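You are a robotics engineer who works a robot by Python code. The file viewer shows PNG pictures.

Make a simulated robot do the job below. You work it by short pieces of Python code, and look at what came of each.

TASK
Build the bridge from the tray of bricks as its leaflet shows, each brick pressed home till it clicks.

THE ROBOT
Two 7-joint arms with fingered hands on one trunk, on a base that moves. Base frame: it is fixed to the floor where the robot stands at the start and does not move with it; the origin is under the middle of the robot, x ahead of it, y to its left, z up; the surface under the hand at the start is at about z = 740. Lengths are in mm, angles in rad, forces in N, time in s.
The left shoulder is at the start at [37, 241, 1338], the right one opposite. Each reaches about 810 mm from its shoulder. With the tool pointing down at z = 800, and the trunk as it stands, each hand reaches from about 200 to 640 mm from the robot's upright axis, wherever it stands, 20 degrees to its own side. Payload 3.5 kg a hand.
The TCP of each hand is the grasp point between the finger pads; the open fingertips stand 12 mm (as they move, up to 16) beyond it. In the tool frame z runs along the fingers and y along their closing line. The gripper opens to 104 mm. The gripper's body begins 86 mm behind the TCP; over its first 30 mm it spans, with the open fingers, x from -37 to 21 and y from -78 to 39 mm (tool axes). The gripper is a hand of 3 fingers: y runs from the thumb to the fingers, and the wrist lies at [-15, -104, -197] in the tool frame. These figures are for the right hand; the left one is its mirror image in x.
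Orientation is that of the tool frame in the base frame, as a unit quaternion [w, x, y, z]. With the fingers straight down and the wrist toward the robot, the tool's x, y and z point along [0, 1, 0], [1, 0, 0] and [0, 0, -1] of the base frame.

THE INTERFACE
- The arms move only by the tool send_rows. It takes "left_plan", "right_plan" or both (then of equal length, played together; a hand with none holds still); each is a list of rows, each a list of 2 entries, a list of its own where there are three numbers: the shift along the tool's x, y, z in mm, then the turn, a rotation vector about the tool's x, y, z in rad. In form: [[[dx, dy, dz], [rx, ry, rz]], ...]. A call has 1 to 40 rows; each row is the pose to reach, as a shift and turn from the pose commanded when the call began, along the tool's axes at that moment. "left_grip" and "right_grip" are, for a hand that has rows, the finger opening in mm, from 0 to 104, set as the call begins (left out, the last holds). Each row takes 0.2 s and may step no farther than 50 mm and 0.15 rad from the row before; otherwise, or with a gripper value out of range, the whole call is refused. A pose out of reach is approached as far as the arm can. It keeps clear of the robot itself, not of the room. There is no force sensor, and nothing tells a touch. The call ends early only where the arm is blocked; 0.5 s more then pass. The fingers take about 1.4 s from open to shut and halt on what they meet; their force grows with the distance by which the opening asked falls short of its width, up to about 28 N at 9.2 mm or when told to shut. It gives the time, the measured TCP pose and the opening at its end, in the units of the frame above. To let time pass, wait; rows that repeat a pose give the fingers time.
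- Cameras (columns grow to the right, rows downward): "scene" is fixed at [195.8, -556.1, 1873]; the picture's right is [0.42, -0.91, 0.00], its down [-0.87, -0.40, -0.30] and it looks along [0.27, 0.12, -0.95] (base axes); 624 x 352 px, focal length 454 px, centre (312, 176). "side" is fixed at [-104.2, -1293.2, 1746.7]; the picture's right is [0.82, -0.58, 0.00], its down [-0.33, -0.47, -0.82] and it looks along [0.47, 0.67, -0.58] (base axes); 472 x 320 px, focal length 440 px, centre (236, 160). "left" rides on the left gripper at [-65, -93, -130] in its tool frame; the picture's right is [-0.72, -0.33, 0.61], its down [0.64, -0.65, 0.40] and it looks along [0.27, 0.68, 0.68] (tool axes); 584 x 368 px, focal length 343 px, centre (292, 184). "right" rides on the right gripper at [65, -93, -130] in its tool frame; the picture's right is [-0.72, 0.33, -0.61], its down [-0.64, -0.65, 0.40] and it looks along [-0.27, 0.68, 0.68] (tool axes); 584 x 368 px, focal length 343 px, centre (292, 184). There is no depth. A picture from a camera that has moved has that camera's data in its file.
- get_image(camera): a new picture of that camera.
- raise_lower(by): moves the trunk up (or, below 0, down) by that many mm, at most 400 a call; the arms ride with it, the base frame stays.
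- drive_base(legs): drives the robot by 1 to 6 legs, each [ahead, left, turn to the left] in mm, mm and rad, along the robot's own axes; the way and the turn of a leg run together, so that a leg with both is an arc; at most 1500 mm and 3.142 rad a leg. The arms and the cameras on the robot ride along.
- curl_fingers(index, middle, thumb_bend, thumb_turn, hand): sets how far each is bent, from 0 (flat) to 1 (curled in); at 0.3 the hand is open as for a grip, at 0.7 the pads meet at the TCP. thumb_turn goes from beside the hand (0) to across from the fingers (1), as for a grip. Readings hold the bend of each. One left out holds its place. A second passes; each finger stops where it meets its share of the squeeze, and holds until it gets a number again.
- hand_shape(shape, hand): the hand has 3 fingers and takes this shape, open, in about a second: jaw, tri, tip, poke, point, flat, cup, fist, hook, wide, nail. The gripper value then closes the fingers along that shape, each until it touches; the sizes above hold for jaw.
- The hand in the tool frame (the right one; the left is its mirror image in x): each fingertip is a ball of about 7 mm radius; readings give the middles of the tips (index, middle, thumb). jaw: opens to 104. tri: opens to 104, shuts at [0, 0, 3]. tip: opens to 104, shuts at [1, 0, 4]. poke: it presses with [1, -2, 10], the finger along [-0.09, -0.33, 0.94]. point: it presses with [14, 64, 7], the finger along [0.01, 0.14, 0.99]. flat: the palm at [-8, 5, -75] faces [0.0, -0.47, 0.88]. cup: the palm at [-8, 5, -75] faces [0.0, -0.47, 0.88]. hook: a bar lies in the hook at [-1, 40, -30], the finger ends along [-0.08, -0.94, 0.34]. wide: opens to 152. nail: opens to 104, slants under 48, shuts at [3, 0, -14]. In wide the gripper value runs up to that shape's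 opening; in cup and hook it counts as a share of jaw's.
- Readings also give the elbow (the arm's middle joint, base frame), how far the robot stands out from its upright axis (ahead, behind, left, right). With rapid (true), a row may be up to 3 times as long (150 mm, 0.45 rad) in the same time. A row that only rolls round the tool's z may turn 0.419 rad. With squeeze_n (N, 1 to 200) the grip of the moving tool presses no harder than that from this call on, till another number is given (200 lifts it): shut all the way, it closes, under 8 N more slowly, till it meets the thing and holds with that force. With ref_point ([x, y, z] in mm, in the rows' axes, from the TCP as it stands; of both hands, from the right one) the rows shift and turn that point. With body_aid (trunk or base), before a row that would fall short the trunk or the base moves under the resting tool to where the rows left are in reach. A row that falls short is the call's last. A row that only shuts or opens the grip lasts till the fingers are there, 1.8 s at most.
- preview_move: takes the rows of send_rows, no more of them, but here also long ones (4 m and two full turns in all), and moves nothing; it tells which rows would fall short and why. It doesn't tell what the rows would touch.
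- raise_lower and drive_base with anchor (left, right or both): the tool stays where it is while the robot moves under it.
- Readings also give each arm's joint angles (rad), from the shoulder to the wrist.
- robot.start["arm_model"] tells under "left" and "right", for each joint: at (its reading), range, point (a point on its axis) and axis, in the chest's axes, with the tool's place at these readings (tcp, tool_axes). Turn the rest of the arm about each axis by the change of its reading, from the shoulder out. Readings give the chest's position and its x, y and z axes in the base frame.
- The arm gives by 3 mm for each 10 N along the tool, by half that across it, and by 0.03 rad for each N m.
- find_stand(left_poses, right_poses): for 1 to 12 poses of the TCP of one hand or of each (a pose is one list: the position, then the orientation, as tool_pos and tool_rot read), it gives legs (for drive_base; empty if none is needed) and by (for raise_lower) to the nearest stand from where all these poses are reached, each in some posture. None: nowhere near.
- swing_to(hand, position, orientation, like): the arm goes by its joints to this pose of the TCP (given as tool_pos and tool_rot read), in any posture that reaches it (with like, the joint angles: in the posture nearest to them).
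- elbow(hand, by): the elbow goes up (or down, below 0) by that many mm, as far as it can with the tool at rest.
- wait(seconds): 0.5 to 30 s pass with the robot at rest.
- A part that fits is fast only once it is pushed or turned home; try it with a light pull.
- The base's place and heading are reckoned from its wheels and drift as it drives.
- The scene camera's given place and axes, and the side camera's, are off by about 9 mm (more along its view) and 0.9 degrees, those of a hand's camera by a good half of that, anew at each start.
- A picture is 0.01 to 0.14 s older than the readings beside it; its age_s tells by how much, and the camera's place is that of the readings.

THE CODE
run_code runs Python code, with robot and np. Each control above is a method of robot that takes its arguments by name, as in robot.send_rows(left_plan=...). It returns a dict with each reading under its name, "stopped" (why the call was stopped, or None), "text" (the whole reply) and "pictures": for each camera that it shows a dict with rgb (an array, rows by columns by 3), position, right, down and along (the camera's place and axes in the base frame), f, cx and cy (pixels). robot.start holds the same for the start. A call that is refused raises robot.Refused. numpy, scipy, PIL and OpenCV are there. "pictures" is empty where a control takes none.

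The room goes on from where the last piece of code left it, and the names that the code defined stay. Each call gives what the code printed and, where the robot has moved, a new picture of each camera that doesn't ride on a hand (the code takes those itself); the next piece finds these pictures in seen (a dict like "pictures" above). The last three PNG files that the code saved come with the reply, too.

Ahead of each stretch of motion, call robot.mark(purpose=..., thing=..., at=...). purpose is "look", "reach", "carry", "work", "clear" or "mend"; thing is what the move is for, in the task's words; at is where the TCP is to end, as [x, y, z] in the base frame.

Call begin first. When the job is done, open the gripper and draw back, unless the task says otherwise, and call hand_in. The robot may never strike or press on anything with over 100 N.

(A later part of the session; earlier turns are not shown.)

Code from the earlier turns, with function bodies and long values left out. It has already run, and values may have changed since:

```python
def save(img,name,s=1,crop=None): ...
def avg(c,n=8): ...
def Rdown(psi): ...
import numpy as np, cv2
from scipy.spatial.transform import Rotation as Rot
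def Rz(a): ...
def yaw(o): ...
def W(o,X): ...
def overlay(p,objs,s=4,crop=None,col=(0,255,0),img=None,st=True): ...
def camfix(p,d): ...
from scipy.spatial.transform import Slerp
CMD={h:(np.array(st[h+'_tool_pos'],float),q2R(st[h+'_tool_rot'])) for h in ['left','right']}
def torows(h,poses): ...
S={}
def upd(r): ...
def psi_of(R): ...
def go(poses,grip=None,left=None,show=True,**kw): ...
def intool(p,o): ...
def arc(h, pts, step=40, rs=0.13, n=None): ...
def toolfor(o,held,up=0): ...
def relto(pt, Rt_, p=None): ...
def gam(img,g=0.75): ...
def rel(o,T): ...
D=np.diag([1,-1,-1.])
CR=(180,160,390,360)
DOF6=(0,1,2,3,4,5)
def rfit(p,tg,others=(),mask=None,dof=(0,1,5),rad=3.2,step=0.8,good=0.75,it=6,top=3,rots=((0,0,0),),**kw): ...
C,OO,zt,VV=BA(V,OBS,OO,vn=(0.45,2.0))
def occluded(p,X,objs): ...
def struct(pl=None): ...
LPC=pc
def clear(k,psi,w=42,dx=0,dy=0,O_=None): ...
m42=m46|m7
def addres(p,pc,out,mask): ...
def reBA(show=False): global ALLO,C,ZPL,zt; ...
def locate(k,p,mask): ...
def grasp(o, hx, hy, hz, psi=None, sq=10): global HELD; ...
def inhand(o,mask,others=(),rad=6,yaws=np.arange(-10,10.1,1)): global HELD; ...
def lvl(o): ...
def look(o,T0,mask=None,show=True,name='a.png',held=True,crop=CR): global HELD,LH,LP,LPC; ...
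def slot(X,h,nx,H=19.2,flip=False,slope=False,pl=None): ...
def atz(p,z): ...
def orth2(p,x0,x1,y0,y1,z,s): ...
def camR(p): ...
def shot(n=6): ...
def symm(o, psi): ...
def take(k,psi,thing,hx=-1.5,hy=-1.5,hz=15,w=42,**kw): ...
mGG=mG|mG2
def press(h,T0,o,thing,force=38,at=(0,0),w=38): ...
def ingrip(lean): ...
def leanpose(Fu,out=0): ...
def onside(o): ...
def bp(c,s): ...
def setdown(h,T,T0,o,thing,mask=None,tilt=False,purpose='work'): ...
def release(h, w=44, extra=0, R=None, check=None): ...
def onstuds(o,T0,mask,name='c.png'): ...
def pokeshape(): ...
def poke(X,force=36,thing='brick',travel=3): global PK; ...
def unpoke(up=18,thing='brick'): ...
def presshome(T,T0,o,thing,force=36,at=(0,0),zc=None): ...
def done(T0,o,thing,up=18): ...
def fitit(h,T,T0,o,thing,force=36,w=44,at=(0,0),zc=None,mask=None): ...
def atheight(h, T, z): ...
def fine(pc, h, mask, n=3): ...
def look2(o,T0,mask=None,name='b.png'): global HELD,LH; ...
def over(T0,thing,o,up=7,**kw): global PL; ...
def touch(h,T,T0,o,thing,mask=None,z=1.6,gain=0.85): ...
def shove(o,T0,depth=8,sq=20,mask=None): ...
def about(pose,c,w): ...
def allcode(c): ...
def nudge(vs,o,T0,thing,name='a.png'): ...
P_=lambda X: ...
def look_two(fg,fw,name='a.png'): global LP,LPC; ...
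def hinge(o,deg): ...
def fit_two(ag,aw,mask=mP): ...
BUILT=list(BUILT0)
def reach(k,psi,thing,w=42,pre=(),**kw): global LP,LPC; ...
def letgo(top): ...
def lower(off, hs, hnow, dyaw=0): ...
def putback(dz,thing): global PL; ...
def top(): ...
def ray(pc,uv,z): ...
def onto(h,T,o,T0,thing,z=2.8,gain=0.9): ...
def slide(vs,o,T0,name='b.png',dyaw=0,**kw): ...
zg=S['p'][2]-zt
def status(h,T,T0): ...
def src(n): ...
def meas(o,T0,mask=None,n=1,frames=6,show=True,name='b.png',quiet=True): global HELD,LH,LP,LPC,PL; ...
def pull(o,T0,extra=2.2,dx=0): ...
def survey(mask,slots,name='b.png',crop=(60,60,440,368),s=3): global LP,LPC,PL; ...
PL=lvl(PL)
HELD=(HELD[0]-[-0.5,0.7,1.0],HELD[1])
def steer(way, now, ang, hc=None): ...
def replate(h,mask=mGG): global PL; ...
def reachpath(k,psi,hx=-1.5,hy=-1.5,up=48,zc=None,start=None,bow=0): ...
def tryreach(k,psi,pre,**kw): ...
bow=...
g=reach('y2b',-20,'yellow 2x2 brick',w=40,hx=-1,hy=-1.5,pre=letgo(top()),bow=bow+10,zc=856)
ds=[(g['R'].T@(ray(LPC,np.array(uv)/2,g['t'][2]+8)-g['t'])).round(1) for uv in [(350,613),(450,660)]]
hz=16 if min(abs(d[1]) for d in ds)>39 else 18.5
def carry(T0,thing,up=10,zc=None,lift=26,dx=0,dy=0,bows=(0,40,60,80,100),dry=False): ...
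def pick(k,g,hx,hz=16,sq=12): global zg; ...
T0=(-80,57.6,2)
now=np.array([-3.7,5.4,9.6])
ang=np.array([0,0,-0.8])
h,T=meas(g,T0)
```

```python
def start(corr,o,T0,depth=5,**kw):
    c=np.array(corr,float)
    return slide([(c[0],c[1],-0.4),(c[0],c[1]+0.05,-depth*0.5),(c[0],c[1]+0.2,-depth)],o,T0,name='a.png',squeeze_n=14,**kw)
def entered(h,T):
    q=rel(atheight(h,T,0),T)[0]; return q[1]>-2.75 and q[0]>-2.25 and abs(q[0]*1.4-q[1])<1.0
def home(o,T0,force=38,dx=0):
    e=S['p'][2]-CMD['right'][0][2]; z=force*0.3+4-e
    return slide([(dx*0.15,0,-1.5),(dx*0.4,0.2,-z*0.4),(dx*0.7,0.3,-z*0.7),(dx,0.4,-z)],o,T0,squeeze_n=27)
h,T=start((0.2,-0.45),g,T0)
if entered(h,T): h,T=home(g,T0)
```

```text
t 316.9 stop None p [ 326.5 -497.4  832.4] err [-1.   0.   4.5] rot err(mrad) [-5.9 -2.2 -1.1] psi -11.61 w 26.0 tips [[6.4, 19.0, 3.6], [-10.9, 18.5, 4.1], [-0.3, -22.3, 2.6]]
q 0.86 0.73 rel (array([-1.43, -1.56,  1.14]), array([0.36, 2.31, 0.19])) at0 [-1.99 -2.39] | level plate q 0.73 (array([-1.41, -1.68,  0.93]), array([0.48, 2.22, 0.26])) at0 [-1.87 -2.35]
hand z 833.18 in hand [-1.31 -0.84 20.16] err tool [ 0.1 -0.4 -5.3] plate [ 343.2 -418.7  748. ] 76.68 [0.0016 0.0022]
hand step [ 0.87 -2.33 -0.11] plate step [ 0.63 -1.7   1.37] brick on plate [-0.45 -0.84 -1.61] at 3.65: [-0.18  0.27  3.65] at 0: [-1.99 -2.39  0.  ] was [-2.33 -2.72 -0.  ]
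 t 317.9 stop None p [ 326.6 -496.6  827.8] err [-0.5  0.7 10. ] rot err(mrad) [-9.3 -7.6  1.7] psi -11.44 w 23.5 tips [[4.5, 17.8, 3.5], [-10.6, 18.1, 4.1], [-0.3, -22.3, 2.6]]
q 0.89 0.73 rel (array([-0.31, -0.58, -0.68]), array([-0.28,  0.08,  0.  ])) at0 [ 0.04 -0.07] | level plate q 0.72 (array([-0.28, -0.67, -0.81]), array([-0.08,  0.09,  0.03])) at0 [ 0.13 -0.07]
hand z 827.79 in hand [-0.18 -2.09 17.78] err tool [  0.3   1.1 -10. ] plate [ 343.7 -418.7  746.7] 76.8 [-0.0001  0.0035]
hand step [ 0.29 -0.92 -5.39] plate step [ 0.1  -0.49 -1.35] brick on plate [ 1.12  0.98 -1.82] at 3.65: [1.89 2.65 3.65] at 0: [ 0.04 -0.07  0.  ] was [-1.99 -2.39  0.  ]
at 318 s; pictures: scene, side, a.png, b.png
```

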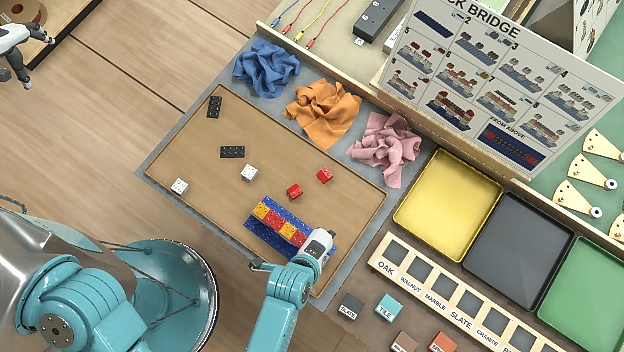

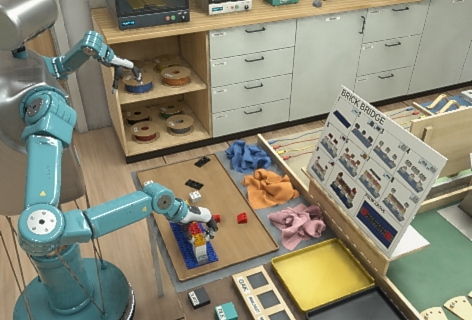

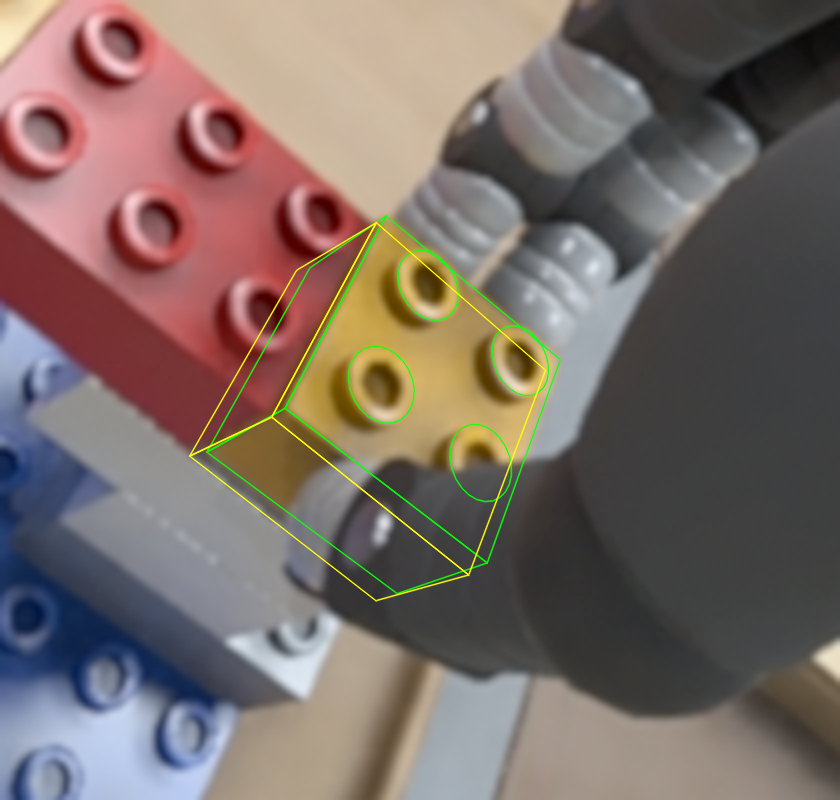

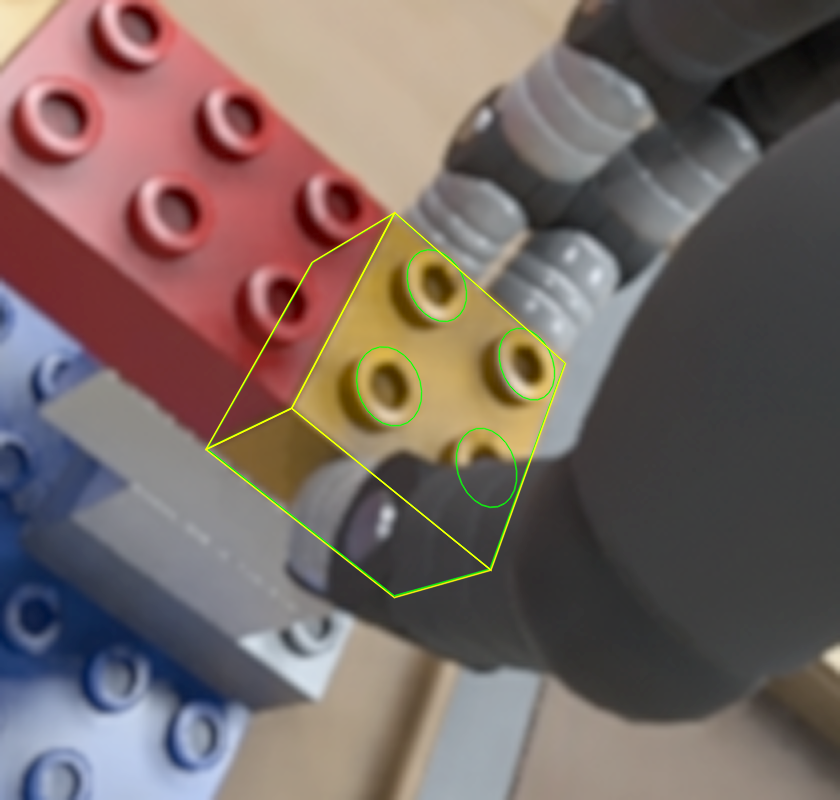

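```python
def pull(o,T0,extra=2.2,dx=0,name='b.png'):
    e=S['p'][2]-CMD['right'][0][2]; z=e+1.8+extra
    p0,R0=CMD['right']; Rp=Rz(yaw(PL))
    go([(p0+Rp@np.array(v,float),R0) for v in [(dx*0.35,-0.2,z*0.35),(dx*0.7,-0.5,z*0.7),(dx,-0.6,z*0.9),(dx,-0.6,z)]],squeeze_n=14)
    h,T=meas(o,T0,show=False); T=replate(h)
    img=overlay(LPC,[h],4,CR); img=overlay(LPC,[T],4,CR,col=(255,255,0),img=img,st=False); save(gam(img),name)
    lift=W(PL,[T0[0],0,0])[2]-zt; print('plate lifted here',round(lift,1)); return h,T,lift
h,T,lf=pull(g,T0)
d=rel(atheight(h,T,0),T)[0]; assert np.abs(d).max()<0.8 and lf>0.8
putback(min(lf,3),'yellow 2x2 brick'); BUILT.append(T0)
OO['k4b']=symm(OO['k4b'],25); print(clear('k4b',25,42),{k:OO['k4b'][k] for k in ('nx','ny','H')})
g=reach('k4b',25,'black 2x4 plate',w=42,hx=1,hy=-1,pre=letgo(top()),up=40,bow=20)
print(g['t']-OO['k4b']['t']); OO['k4b']=g
save(gam(overlay(LPC,[g],2)),'c.png')
```

```text
t 319.0 stop None p [ 327.4 -497.3  831.4] err [-0.3  0.2 -0.4] rot err(mrad) [-4.1  1.8 -1.1] psi -11.61 w 23.5 tips [[5.2, 19.8, 4.0], [-11.1, 19.1, 3.8], [-0.3, -22.3, 2.6]]
q 0.89 0.73 rel (array([-0.63, -0.74, -0.88]), array([-0.33,  0.63, -0.11])) at0 [-0.2  -0.11] | level plate q 0.71 (array([-0.65, -0.41, -0.35]), array([-0.24,  1.01, -0.34])) at0 [-0.48 -0.16]
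hand z 832.06 in hand [-0.35 -1.62 19.55] err tool [ 2.2 -1.3 -0.3] plate [ 342.5 -416.8  748.9] 76.93 [-0.0066  0.0016]
replate q 0.73 [ 342.5 -416.8  748.9] 76.94 [-0.0065  0.0016] (array([-0.63, -0.74, -0.87]), array([-0.33,  0.63, -0.12])) at0 [-0.21 -0.11  0.  ]
plate lifted here 1.7
 t 319.6 stop None p [ 327.7 -497.2  830.8] err [0.  0.3 0.7] rot err(mrad) [-7.2 -0.7 -1.1] psi -11.61 w 23.9 tips [[5.3, 19.2, 4.2], [-11.1, 19.1, 3.8], [-0.3, -22.3, 2.6]]
{} {'nx': 4, 'ny': 2, 'H': 6.4}
 t 324.1 stop None p [ 489.8 -185.2  787.8] err [-0.7  1.8  0.1] rot err(mrad) [-7.8  2.6  2.8] psi 25.16 w 40.8 tips [[5.8, 27.6, 3.7], [-11.3, 28.4, 3.8], [0.1, -29.3, 2.6]]
k4b hough 0.45 (np.float64(-2.0), np.float64(-0.3), -0.5, 5) q 0.67 [ 487.2 -186.9  748. ] 114.6
k4b hough 0.45 (np.float64(-2.0), np.float64(-0.3), -0.5, 5) q 0.66 [ 487.2 -186.9  748.1] 114.7
[-1.98649404 -0.43362289  0.40762397]
at 324 s; pictures: scene, side, b.png, c.png
```

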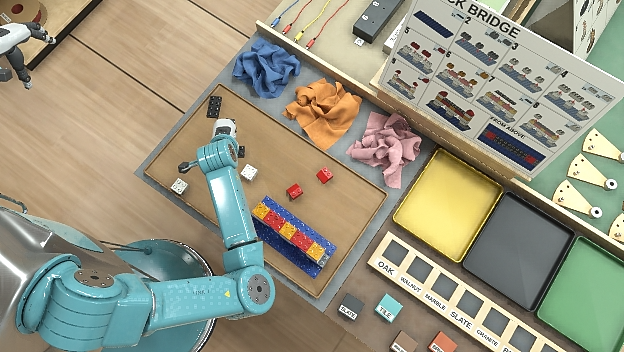

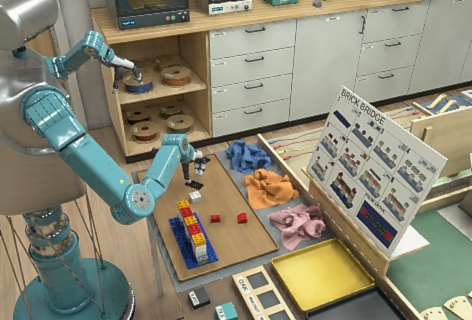

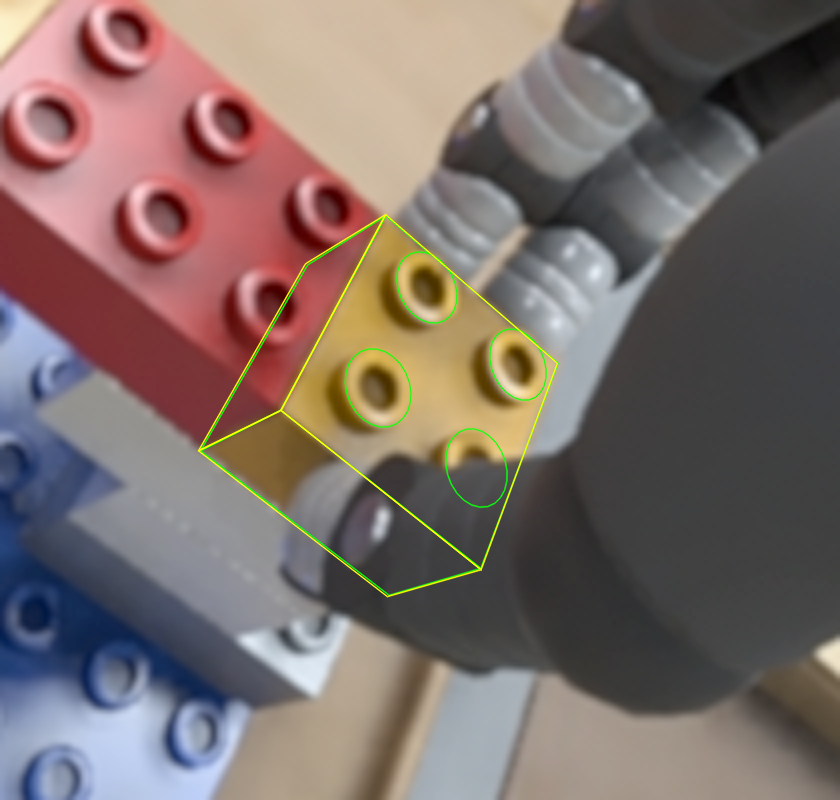

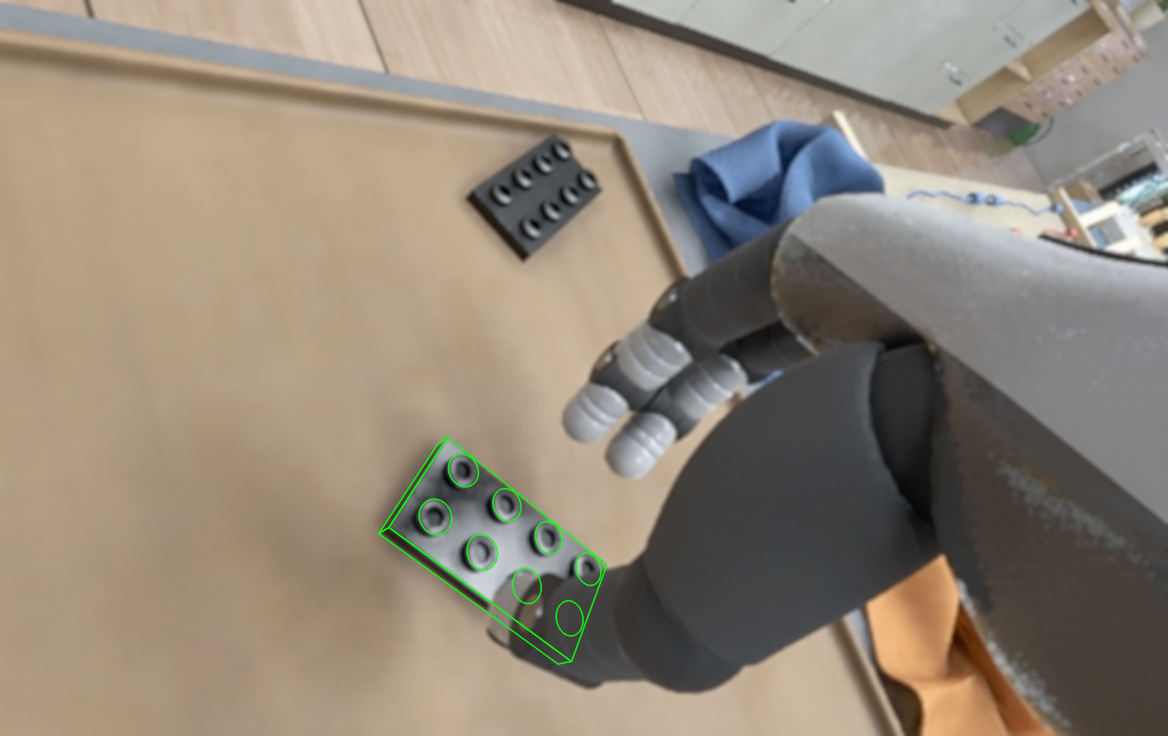

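```python
o_=locate('k4a',LP,m42); OO['k4a']=dict(o_,t=np.r_[o_['t'][:2],zt])
grasp(g,1.2,-1,9.6,sq=13)
p,pc,h=inhand(g,mGG); save(gam(overlay(pc,[h],4,CR)),'a.png'); zg=S['p'][2]-zt; print('hand over tray',zg,S['p']-CMD['right'][0])
```

```text
k4a hough 0.3 (np.float64(-6.9), np.float64(1.3), 1.0, 8) q 0.52 [581.5 -85.3 748. ] 16.6
 t 325.2 stop None p [ 489.5 -189.1  757.8] err [-0.8  1.  -0.3] rot err(mrad) [-4.9 -4.   0.7] psi 24.4 w 40.8 tips [[5.8, 27.6, 3.7], [-11.3, 28.4, 3.8], [0.1, -29.3, 2.6]]
 t 325.9 stop None p [ 488.7 -189.4  759.3] err [-1.6  0.7  1.2] rot err(mrad) [-2.8 -0.6  2.4] psi 24.5 w 27.0 tips [[6.1, 20.5, 4.1], [-11.0, 19.8, 3.8], [0.5, -24.9, 3.5]]
held hough 0.45 (np.float64(-0.7), np.float64(0.7), -1.0, 5) q 0.65 [ 1.48 -1.96 11.77] [-0.3  0.5  0.5] sd 3.3
hand over tray 10.219274882302216 [-2.30266667  0.53423327 -0.23555652]
at 326 s; pictures: scene, side, a.png
```

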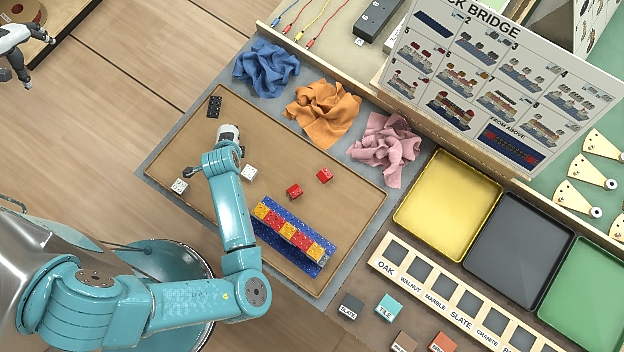

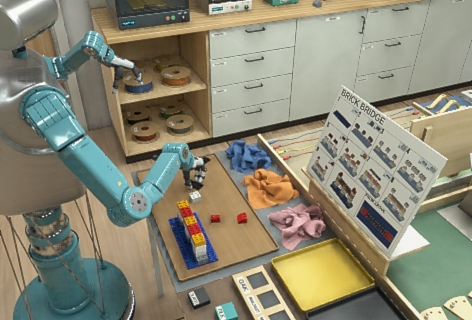

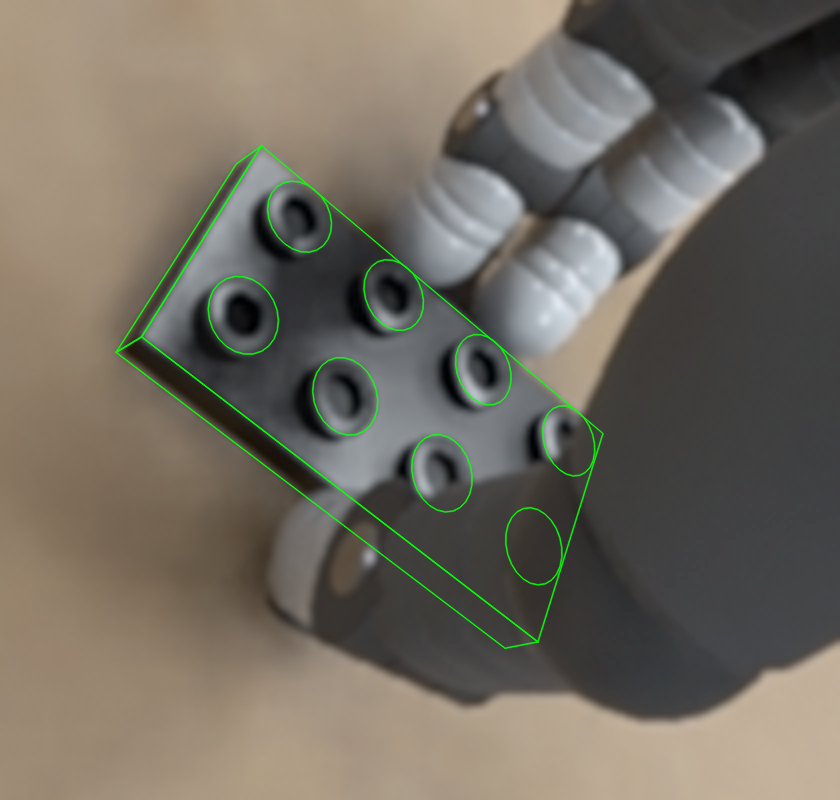

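```python
go([(CMD['right'][0]+[0,0,0.3],CMD['right'][1])]*2,grip=0,squeeze_n=16)
p,pc,h=inhand(g,mGG); save(gam(overlay(pc,[h],4,CR)),'a.png'); zg=S['p'][2]-zt; print('hand over tray',zg,S['p']-CMD['right'][0],S['right_bend'])
```

```text
t 326.6 stop None p [ 488.8 -189.5  759.3] err [-1.5  0.6  0.9] rot err(mrad) [-3.8 -2.3  2.4] psi 24.5 w 25.2 tips [[5.9, 17.2, 3.6], [-10.9, 17.7, 2.8], [-0.9, -22.6, 3.0]]
held hough 0.45 (np.float64(-1.6), np.float64(-0.7), 0.0, 5) q 0.63 [ 1.62 -3.86 11.45] [-0.3  0.9  0.2] sd 3.8
hand over tray 10.212295834483598 [-2.19801445  0.41786651 -0.54253557] [0.62, 0.62, 0.59, 1.0]
at 327 s; pictures: scene, side, a.png
```

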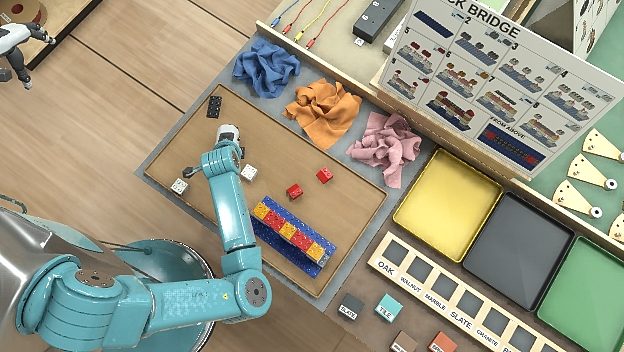

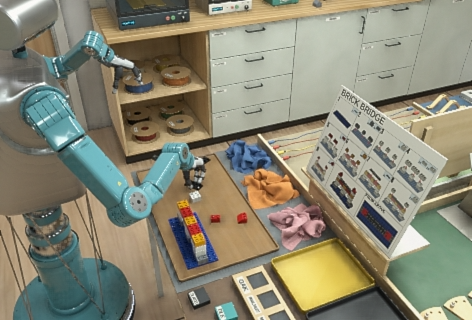

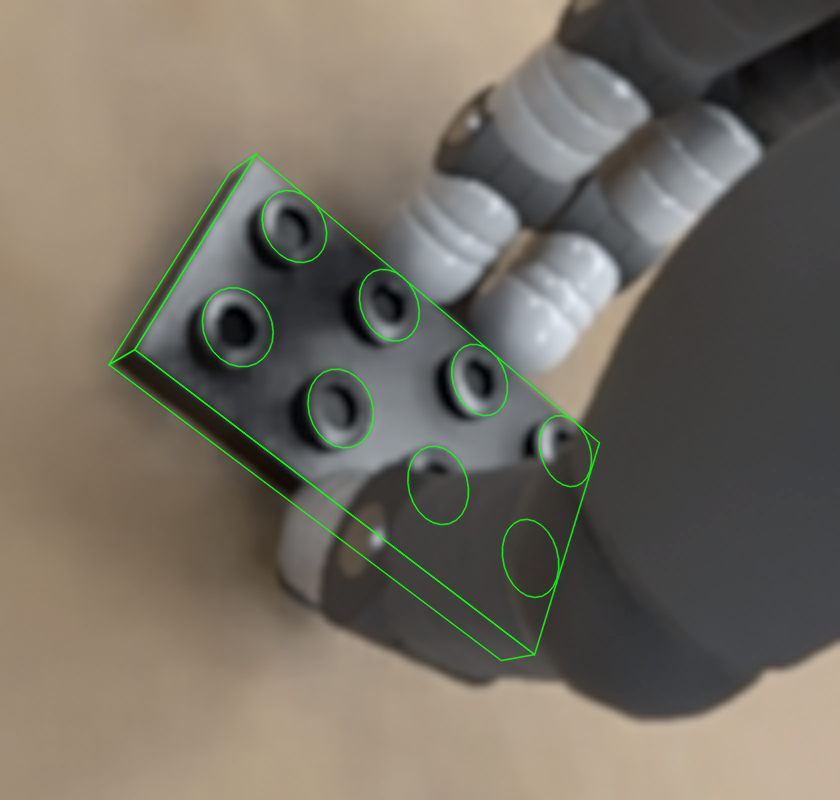

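```python
T0=(32,76.8,4,6.4)
robot.mark(purpose='carry',thing='black 2x4 plate',at=(W(lvl(PL),[32,0,6.4+76.8+10.5])).tolist())
p0,R0=CMD['right']; go([(p0+[0,0,4],R0),(p0+[0,0,11],R0)])
p,pc,h=inhand(g,mGG); save(gam(overlay(pc,[h],4,CR)),'a.png')
import time; time.sleep(1.5)
p,pc,h=inhand(g,mGG); print(S['t'],h['t'])
```

```text
t 327.5 stop None p [ 489.  -189.4  769.8] err [-1.3  0.7  0.4] rot err(mrad) [-4.9 -4.   0.7] psi 24.4 w 20.8 tips [[5.7, 12.6, 2.0], [-11.2, 16.2, 3.0], [0.7, -13.8, 2.2]]
held hough 0.13 (np.float64(-5.9), np.float64(1.3), 4.0, 5) q 0.53 [ 2.68 -3.03 21.12] [-0.3  0.8 -2.7] sd 4.7
held hough 0.31 (np.float64(-5.3), np.float64(-1.6), -2.0, 5) q 0.54 [ 3.18 -8.4  20.94] [-2.7  1.3 -0.6] sd 5.4
327.5 [ 479.14322896 -189.58998518  747.58718282]
at 328 s; pictures: scene, side, a.png
```

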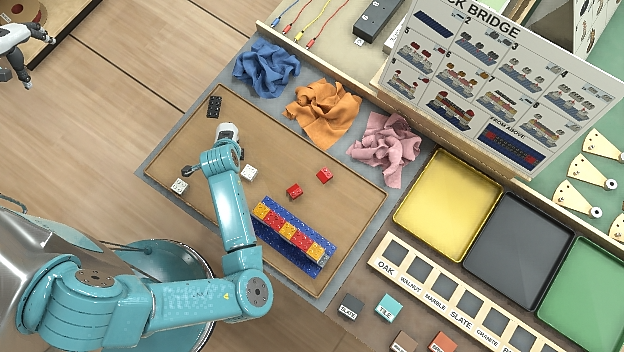

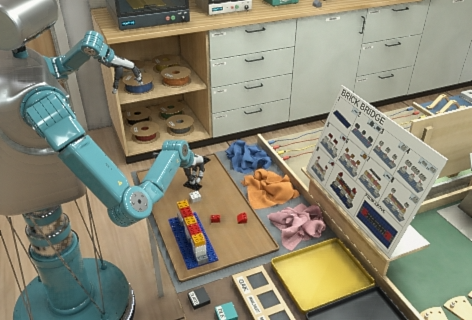

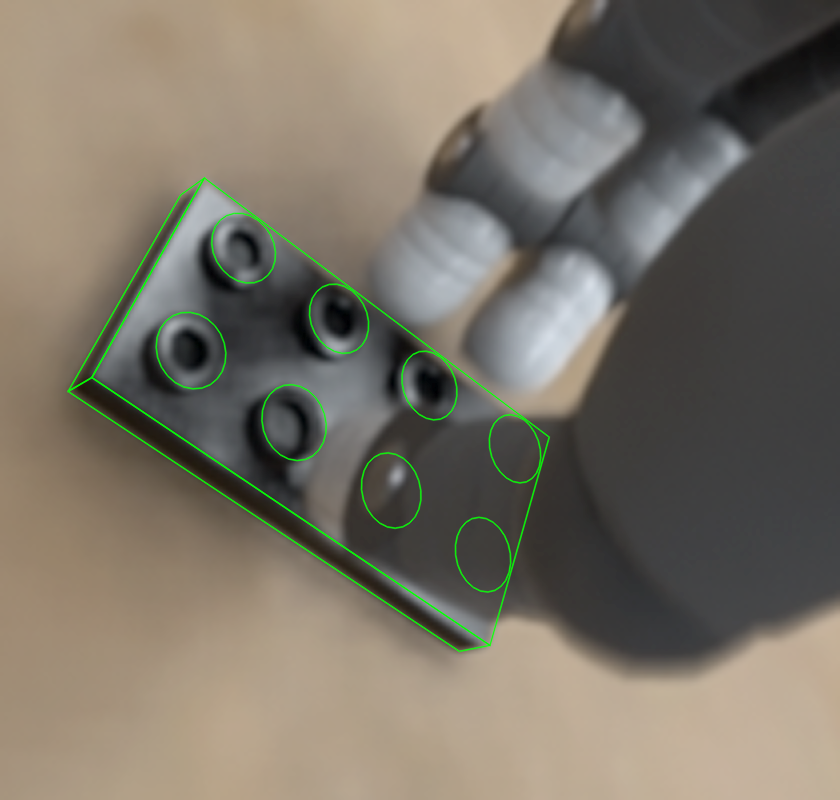

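```python
robot.mark(purpose='mend',thing='black 2x4 plate',at=(S['p']-[0,0,13]).tolist())
Rx=lambda a: Rot.from_euler('x',a,degrees=True).as_matrix()
p0,R0=CMD['right']; guess=dict(h,t=np.r_[h['t'][:2],zt],R=Rz(yaw(h)))
Rg=Rdown(psi_of(R0))@Rx(-3)
go([(p0+[0,0,2],R0),(p0+[0,0,3]+R0@[0,-1.5,0],Rg),(p0+[0,0,3]+R0@[0,-3,0],Rg)],grip=42)
p=shot(4); pc=camfix(p,C['right']); OO['k4b']=dict(guess,t=np.r_[(guess['t'][:2]+[484,-188.5])/2,zt])
for i in range(2):
    g=locate('k4b',p,m42); OO['k4b']=g
print(intool(p,g)[0]); save(gam(overlay(pc,[g],4,CR)),'a.png')
```

```text
t 329.4 stop None p [ 486.7 -191.1  772. ] err [-0.8  0.3 -0.4] rot err(mrad) [-3.7 -2.   2.2] psi 24.5 w 38.4 tips [[5.7, 27.8, 4.0], [-10.5, 28.2, 3.7], [-0.1, -28.0, 3.1]]
k4b hough 0.45 (np.float64(-2.3), np.float64(-0.7), -0.5, 5) q 0.65 [ 479.4 -189.7  747.8] 114.7
k4b hough 0.46 (np.float64(0.0), np.float64(0.0), -0.5, 5) q 0.66 [ 479.4 -189.7  747.7] 114.7
[ 2.72489707 -6.89330188 24.49137705]
at 329 s; pictures: scene, side, a.png
```

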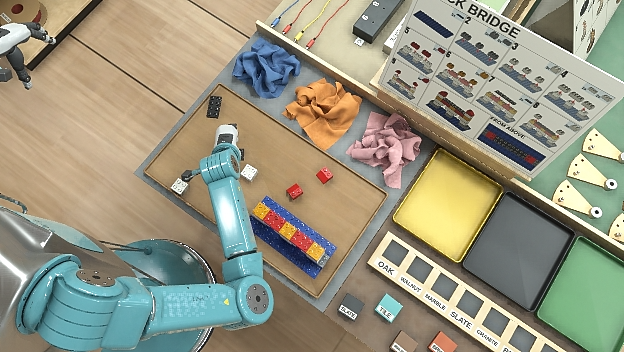

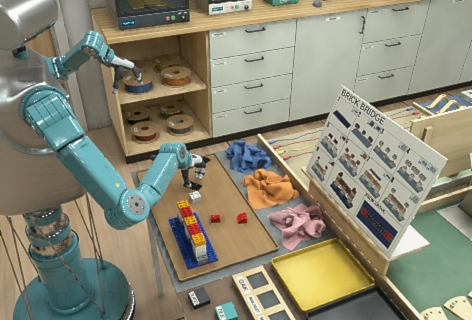

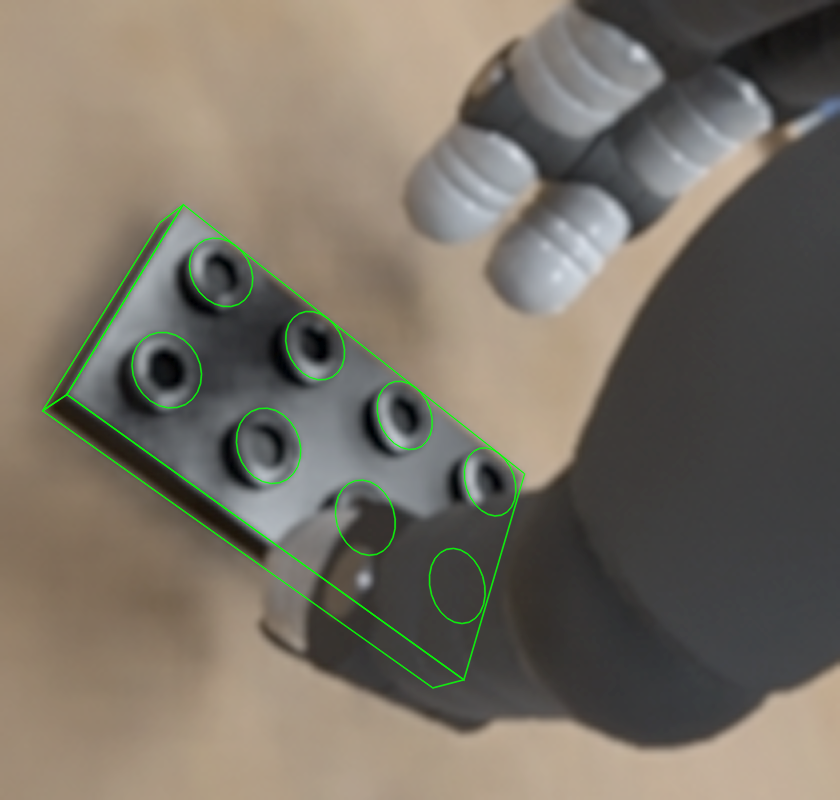

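```python
def lowgrasp(o,hx=1.2,hy=-0.3,hz=6.3,sq=18,pitch=-3):
    global HELD,zg
    psi=psi_of(S['R'])+((yaw(o)-90-psi_of(S['R'])+45)%90-45)
    Rg=Rdown(psi)@Rx(pitch); pt=o['t']-Rg@[hx,hy,hz]; p1_,R1_=relto(pt,Rg); R1_=Rdown(psi_of(R1_))@Rx(pitch); p0_,R0_=CMD['right']; dz=p0_[2]-p1_[2]
    go([(p1_+[0,0,max(dz*0.72,15)],R1_),(p1_+[0,0,dz*0.42],R1_),(p1_+[0,0,dz*0.15],R1_),(p1_,R1_)])
    go([CMD['right']]*7,grip=0,squeeze_n=sq)
    HELD=(np.array([hx,-1.5,9.5]),Rg.T@o['R'])
    p,pc,h=inhand(o,mGG); save(gam(overlay(pc,[h],4,CR)),'a.png'); zg=S['p'][2]-zt
    print('hand over tray',zg,S['p']-CMD['right'][0],S['right_bend'],'tips in plate',[(h['R'].T@(p['tp']+p['tR']@t-h['t'])).round(1) for t in p['tips']]); return h
h=lowgrasp(g)
```

```text
t 330.6 stop None p [ 481.2 -189.3  760.1] err [-0.7  3.1  6.2] rot err(mrad) [-3.4  2.4  3.8] psi 24.85 w 41.8 tips [[5.7, 27.8, 4.0], [-10.5, 28.2, 3.7], [0.1, -29.4, 2.7]]
 t 333.2 stop None p [ 481.1 -190.2  759.7] err [-0.8  2.2  5.8] rot err(mrad) [ 2.9 -6.4  3.8] psi 24.85 w 21.9 tips [[6.1, 13.8, 4.5], [-10.7, 15.0, 3.9], [-0.1, -24.1, 3.3]]
held hough 0.36 (np.float64(-5.9), np.float64(-0.3), -2.0, 5) q 0.63 [ 2.39 -5.47 12.7 ] [2.9 0.8 1.9] sd 5.3
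hand over tray 11.715893496220588 [-0.94417816  3.48775172  5.4914398 ] [0.64, 0.65, 0.58, 1.0] tips in plate [array([  4.5, -18.7,   9.1]), array([-12.3, -20.4,  10. ]), array([-3. , 19. ,  8.5])]
at 334 s; pictures: scene, side, a.png
```

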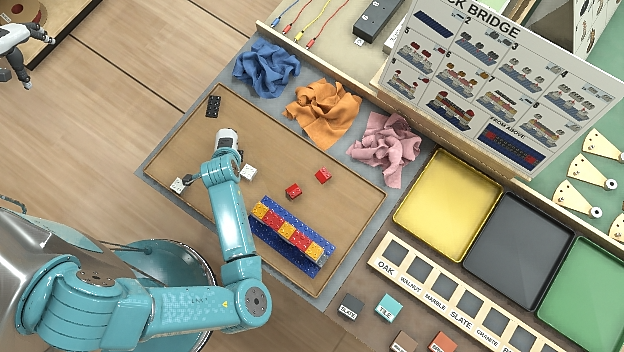

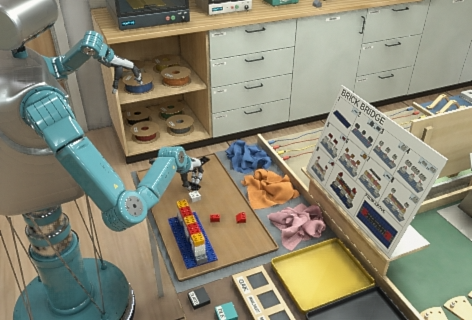

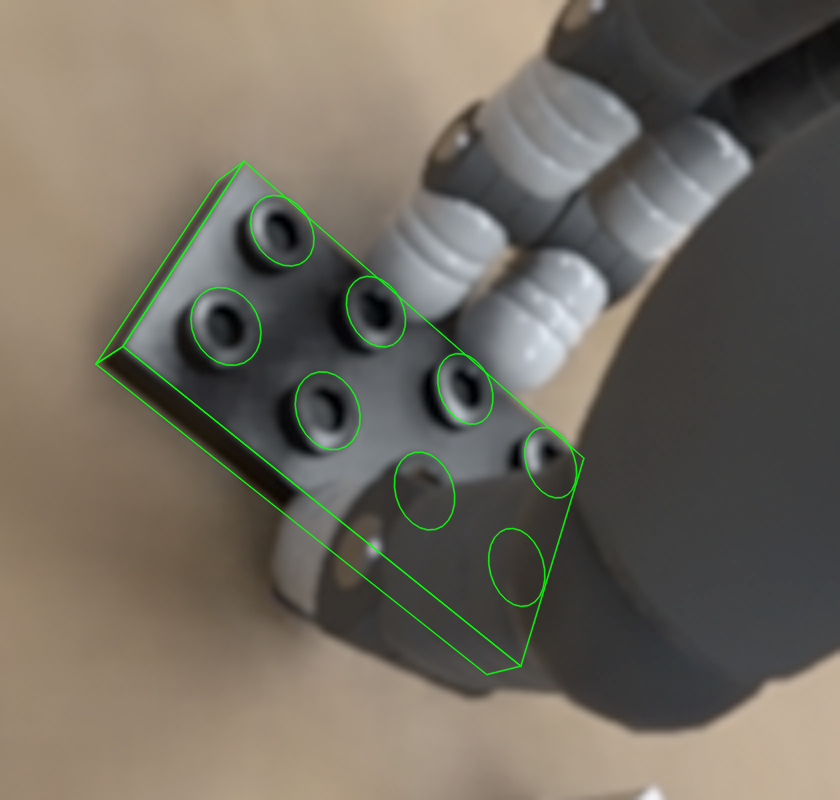

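```python
p0,R0=CMD['right']; Rg=Rdown(psi_of(R0)); c=atz(h['t']-Rg@[2,0,0],zt+28)+[-0.5,-1.5,0]
robot.mark(purpose='mend',thing='black 2x4 plate',at=c.tolist())
go([(p0+[0,0,6],R0),(p0+[0,0,9],R0),(atz(p0,zt+20),Rg),(c,Rg)],grip=42,squeeze_n=5)
r=robot.hand_shape(shape='nail',hand='right'); upd(r); print(S['right_fingertips'])
go([CMD['right']],grip=42); print(S['right_bend'])
p=shot(4); pc=camfix(p,C['right']); save(gam(overlay(pc,[],2)),'a.png')
```

```text
t 334.8 stop None p [ 475.9 -190.3  775.1] err [-0.1  1.8 -0.6] rot err(mrad) [-3.2 -5.1  2.1] psi 24.75 w 40.0 tips [[6.3, 27.2, 4.6], [-11.1, 29.1, 4.8], [-0.2, -29.6, 2.8]]
[[0.2, 57.8, 2.0], [-9.3, -4.1, -42.5], [-0.1, -59.9, 1.7]]
 t 337.4 stop None p [ 476.1 -190.4  774.9] err [ 0.1  1.7 -0.8] rot err(mrad) [-3.2 -5.1  2.1] psi 24.75 w 41.7 tips [[1.1, 28.2, -13.5], [-8.8, -3.5, -46.7], [2.5, -28.8, -14.5]]
[0.64, 0.93, 0.41, 1.0]
at 337 s; pictures: scene, side, a.png
```

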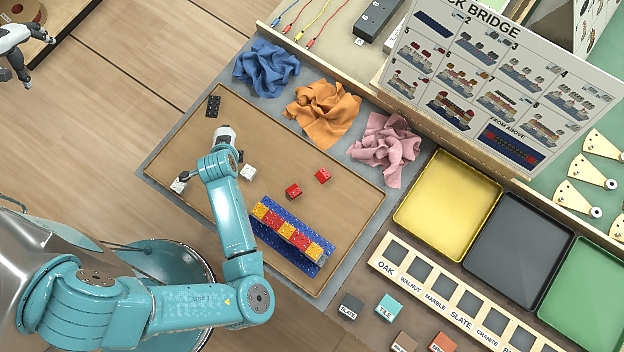

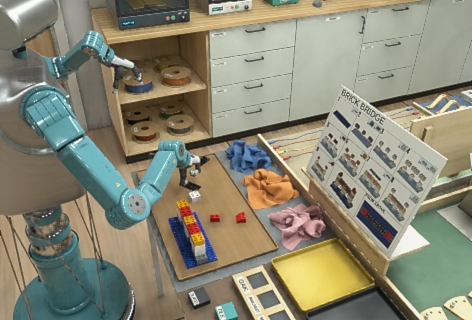

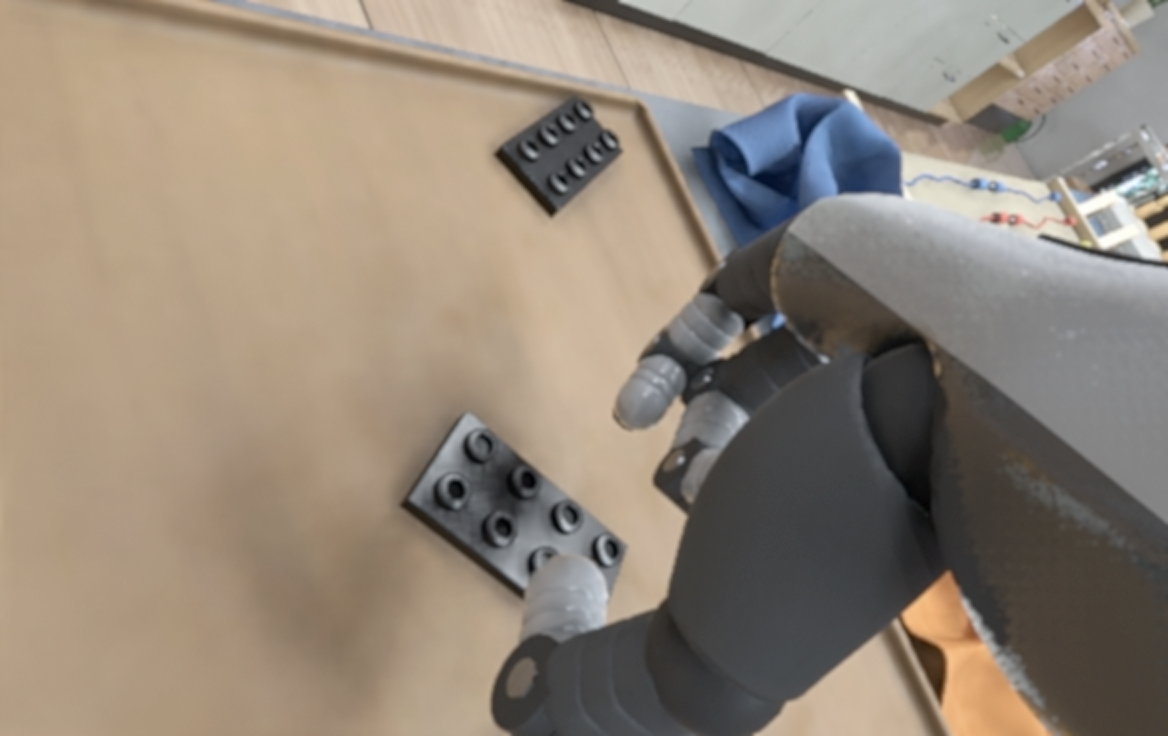

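```python
def polymask(pts,s=2,grow=3):
    m=np.zeros((368,584),np.uint8); cv2.fillPoly(m,[np.round(np.array(pts)/s).astype(np.int32)],1); return cv2.dilate(m,np.ones((2*grow+1,)*2,np.uint8))
print(m42.dtype,m42.max(),C.keys())
mN=polymask([(612,412),(625,380),(655,340),(700,292),(780,225),(820,195),(900,195),(1168,260),(1168,736),(495,736),(490,690),(520,635),(525,580),(560,550),(600,565),(610,615),(665,600),(680,520),(652,485),(675,440),(650,432),(625,432)]).astype(m42.dtype)
OO['k4b']=dict(h,t=np.r_[h['t'][:2],zt],R=Rz(yaw(h)))
for i in range(2):
    g=locate('k4b',p,mN); OO['k4b']=g
print(intool(p,g)[0]); LP=p; LPC=pc
k0=OO['k4a']['t'].copy(); o_=locate('k4a',p,mN); print(o_['t']-k0)
q=avg('scene',6); q['cam']='scene'; qc=camfix(q,C['scene'])
for k in ['sL','sR','w2b','w2e','k4a']:
    r=rfit(qc,OO[k],[],dof=(0,1,5),rad=9,step=1.5,good=0.9,it=6); print(k,round(r['q'],2),OO[k]['t'][:2].round(1),(r['o']['t']-OO[k]['t'])[:2].round(1),round(yaw(r['o'])-yaw(OO[k]),1)); globals()['fit_'+k]=r['o']
r=rfit(qc,struct(),[],dof=(0,1,5),rad=6,step=2,good=0.9,it=6); print('plate',round(r['q'],2),PL['t'][:2].round(1),(r['o']['t']-PL['t'])[:2].round(1),round(yaw(r['o'])-yaw(PL),1)); fit_PL=r['o']
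save(gam(overlay(qc,struct(fit_PL)+[fit_sL,fit_sR,fit_w2b,fit_w2e,fit_k4a],4,(130,70,400,310),st=False)),'b.png')
```

```text
uint8 1 dict_keys(['scene', 'side', 'left', 'right'])
k4b hough 0.49 (np.float64(-0.7), np.float64(-2.3), 1.0, 6) q 0.63 [ 474.8 -191.   748.4] 113.5
k4b hough 0.49 (np.float64(0.3), np.float64(0.0), 0.5, 6) q 0.63 [ 475.  -191.   748.1] 113.5
[ 0.7694095   0.44306621 27.31553173]
k4a hough 0.32 (np.float64(1.3), np.float64(2.0), 0.5, 8) q 0.47 [580.3 -83.9 748.7] 17.2
[-1.1495543   1.37822394  0.95934307]
sL 0.6 [ 457.9 -385.9] [-6.   6.4] 0.1
sR 0.7 [ 531.  -441.6] [-9.7  8.7] -1.1
w2b 0.78 [ 451.1 -255.9] [-0.1  3.5] -0.4
w2e 0.55 [ 345.4 -112.2] [0.5 7.5] -0.8
k4a 0.6 [581.5 -85.3] [4.7 7.6] 1.1
plate 0.48 [ 342.5 -416.8] [-0.3  1.6] -0.6
at 337 s; pictures: b.png
```

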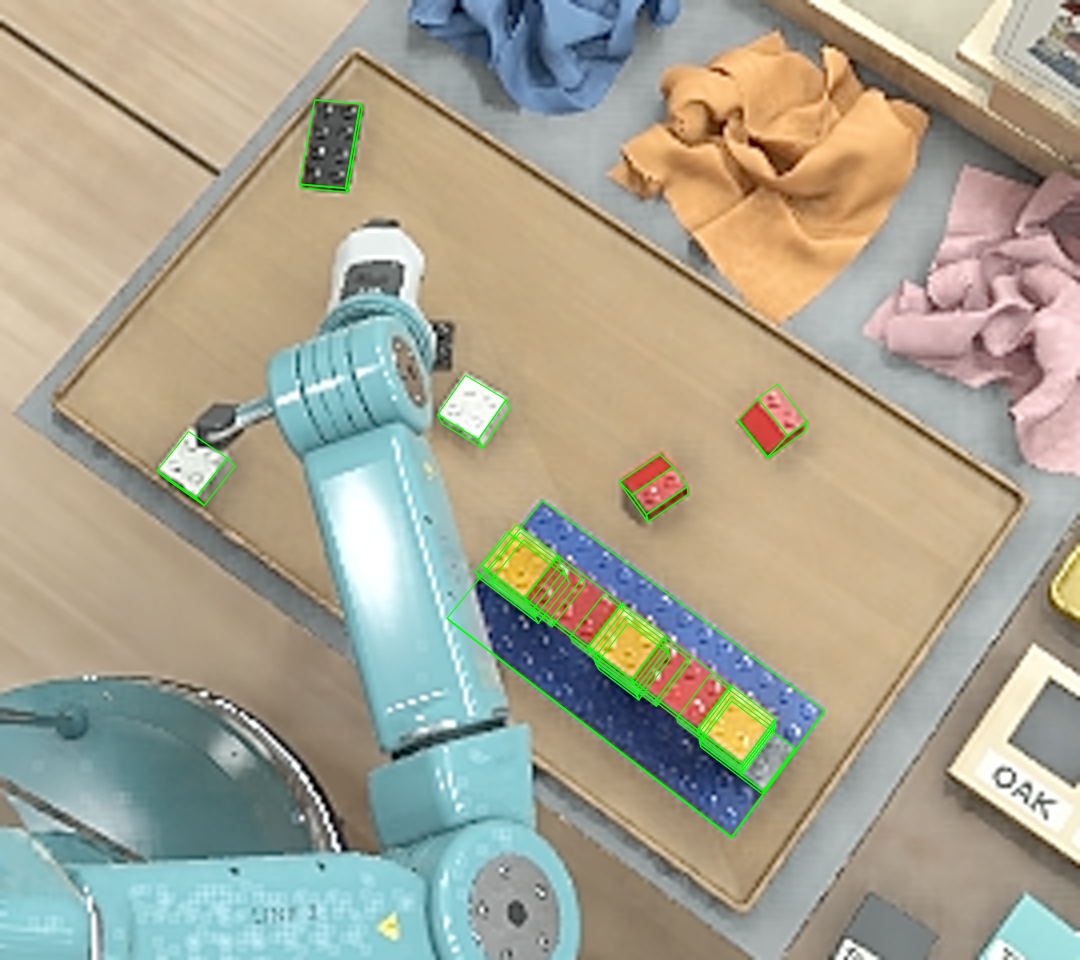

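```python
sb=np.array([-3.5,2,0])
for k,f in (('sL',fit_sL),('sR',fit_sR),('w2b',fit_w2b),('w2e',fit_w2e)): OO[k]=dict(f,t=np.r_[(f['t']+sb)[:2],zt])
OO['k4a']=dict(o_,t=np.r_[o_['t'][:2],zt]); PL=dict(lvl(fit_PL),t=np.r_[(fit_PL['t']+sb)[:2],zt])
psi=yaw(g)-90; Rg=Rdown(psi); pt=atz(g['t'],zt+0.2)-Rg@[1.8,-0.3,-6.8]; p1_,R1_=relto(pt,Rg); R1_=Rdown(psi_of(R1_)); dz=CMD['right'][0][2]-p1_[2]
robot.mark(purpose='mend',thing='black 2x4 plate',at=p1_.tolist())
go([(p1_+[0,0,dz*0.7],R1_),(p1_+[0,0,dz*0.35],R1_),(p1_+[0,0,4],R1_),(p1_+[0,0,1.2],R1_),(p1_,R1_)])
p=shot(4); pc=camfix(p,C['right']); print(S['p']-CMD['right'][0],S['p'][2]-zt)
r=rfit(pc,g,[],mask=mN,dof=(0,1,2,5),good=0.55); print(r['q'],intool(p,r['o'])[0])
save(gam(overlay(pc,[r['o']],4,(200,130,420,340))),'a.png')
```

```text
t 338.7 stop None p [ 475.7 -192.2  741.7] err [-1.5  0.6  0.3] rot err(mrad) [-3.9 -2.2  5.2] psi 23.67 w 42.3 tips [[1.1, 28.2, -13.5], [-8.8, -3.5, -46.7], [1.4, -29.5, -15.4]]
[-0.89418265  0.24053237  1.1018415 ] -5.203544613717554
0.5909931409106741 [ 1.72615026 -0.15824264 -5.49690285]
at 339 s; pictures: scene, side, a.png
```

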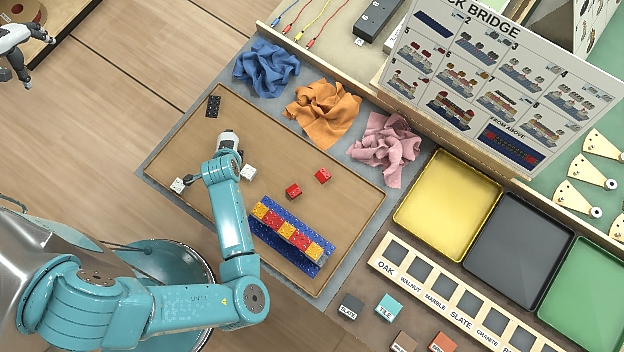

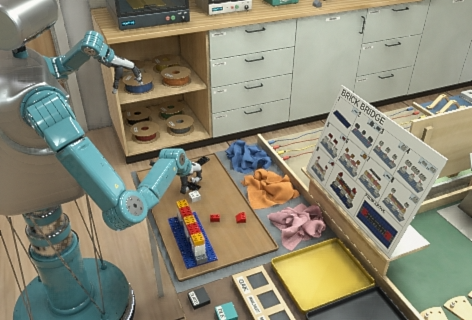

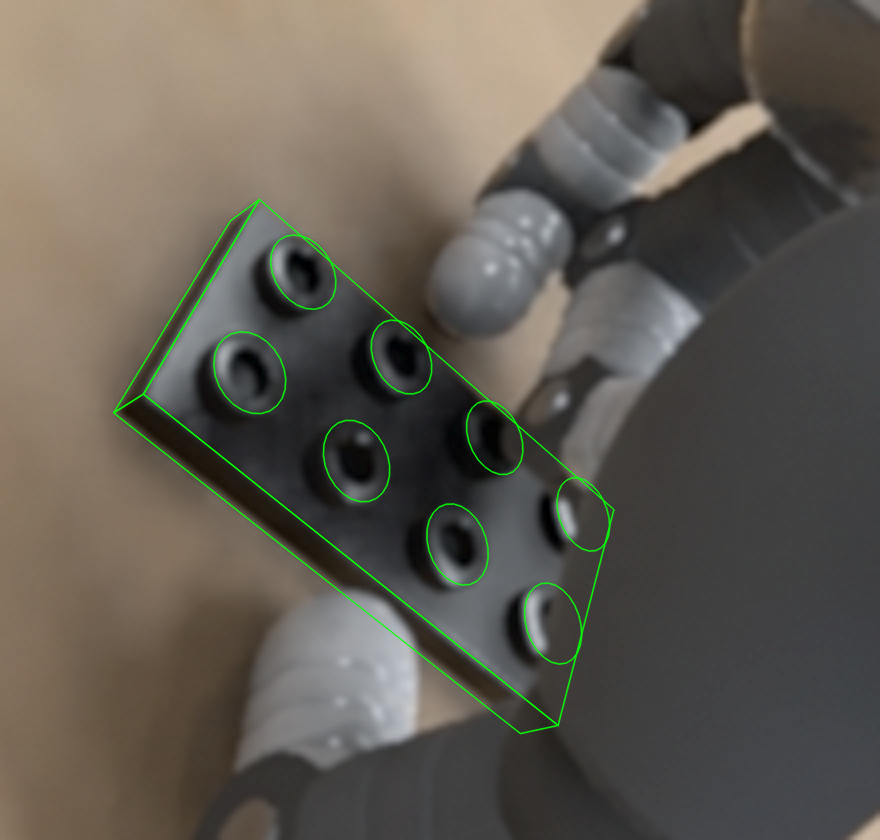

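```python
p0,R0=CMD['right']; go([(p0-[0,0,1.2],R0)])
go([CMD['right']],grip=0,squeeze_n=5)
p=shot(4); pc=camfix(p,C['right']); print(S['p']-CMD['right'][0],S['p'][2]-zt,S['right_bend'])
r=rfit(pc,r['o'],[],mask=mN,dof=DOF6,good=0.55); h=r['o']; HELD=intool(p,h); print(r['q'],HELD[0],np.degrees(Rot.from_matrix(HELD[1]@D).as_rotvec()).round(1))
print('tips in plate',[(h['R'].T@(p['tp']+p['tR']@t-h['t'])).round(1) for t in p['tips']])
save(gam(overlay(pc,[h],4,(200,130,420,340))),'a.png')
```

```text
t 339.1 stop None p [ 477.2 -192.8  740.3] err [0.  0.  0.1] rot err(mrad) [-1.1 -1.7  5.2] psi 23.67 w 42.3 tips [[1.1, 28.2, -13.5], [-8.8, -3.5, -46.7], [1.4, -29.5, -15.4]]
 t 340.6 stop None p [ 475.5 -191.9  740.7] err [-1.7  0.9  0.5] rot err(mrad) [-1.1 -1.7  5.2] psi 23.67 w 27.2 tips [[2.9, 18.2, -13.7], [-9.4, -4.2, -52.3], [2.1, -23.8, -14.6]]
[-1.04014697  0.04719408  1.84751612] -5.657869991526809 [0.71, 0.96, 0.5, 1.0]
0.4649239574340589 [ 2.15528056 -2.3142003  -6.10107474] [-0.2  0.1 -1. ]
tips in plate [array([  0.4, -20.5,   7.5]), array([-11.4,   1.9,  46.2]), array([ 0.3, 21.5,  8.6])]
at 341 s; pictures: scene, side, a.png
```

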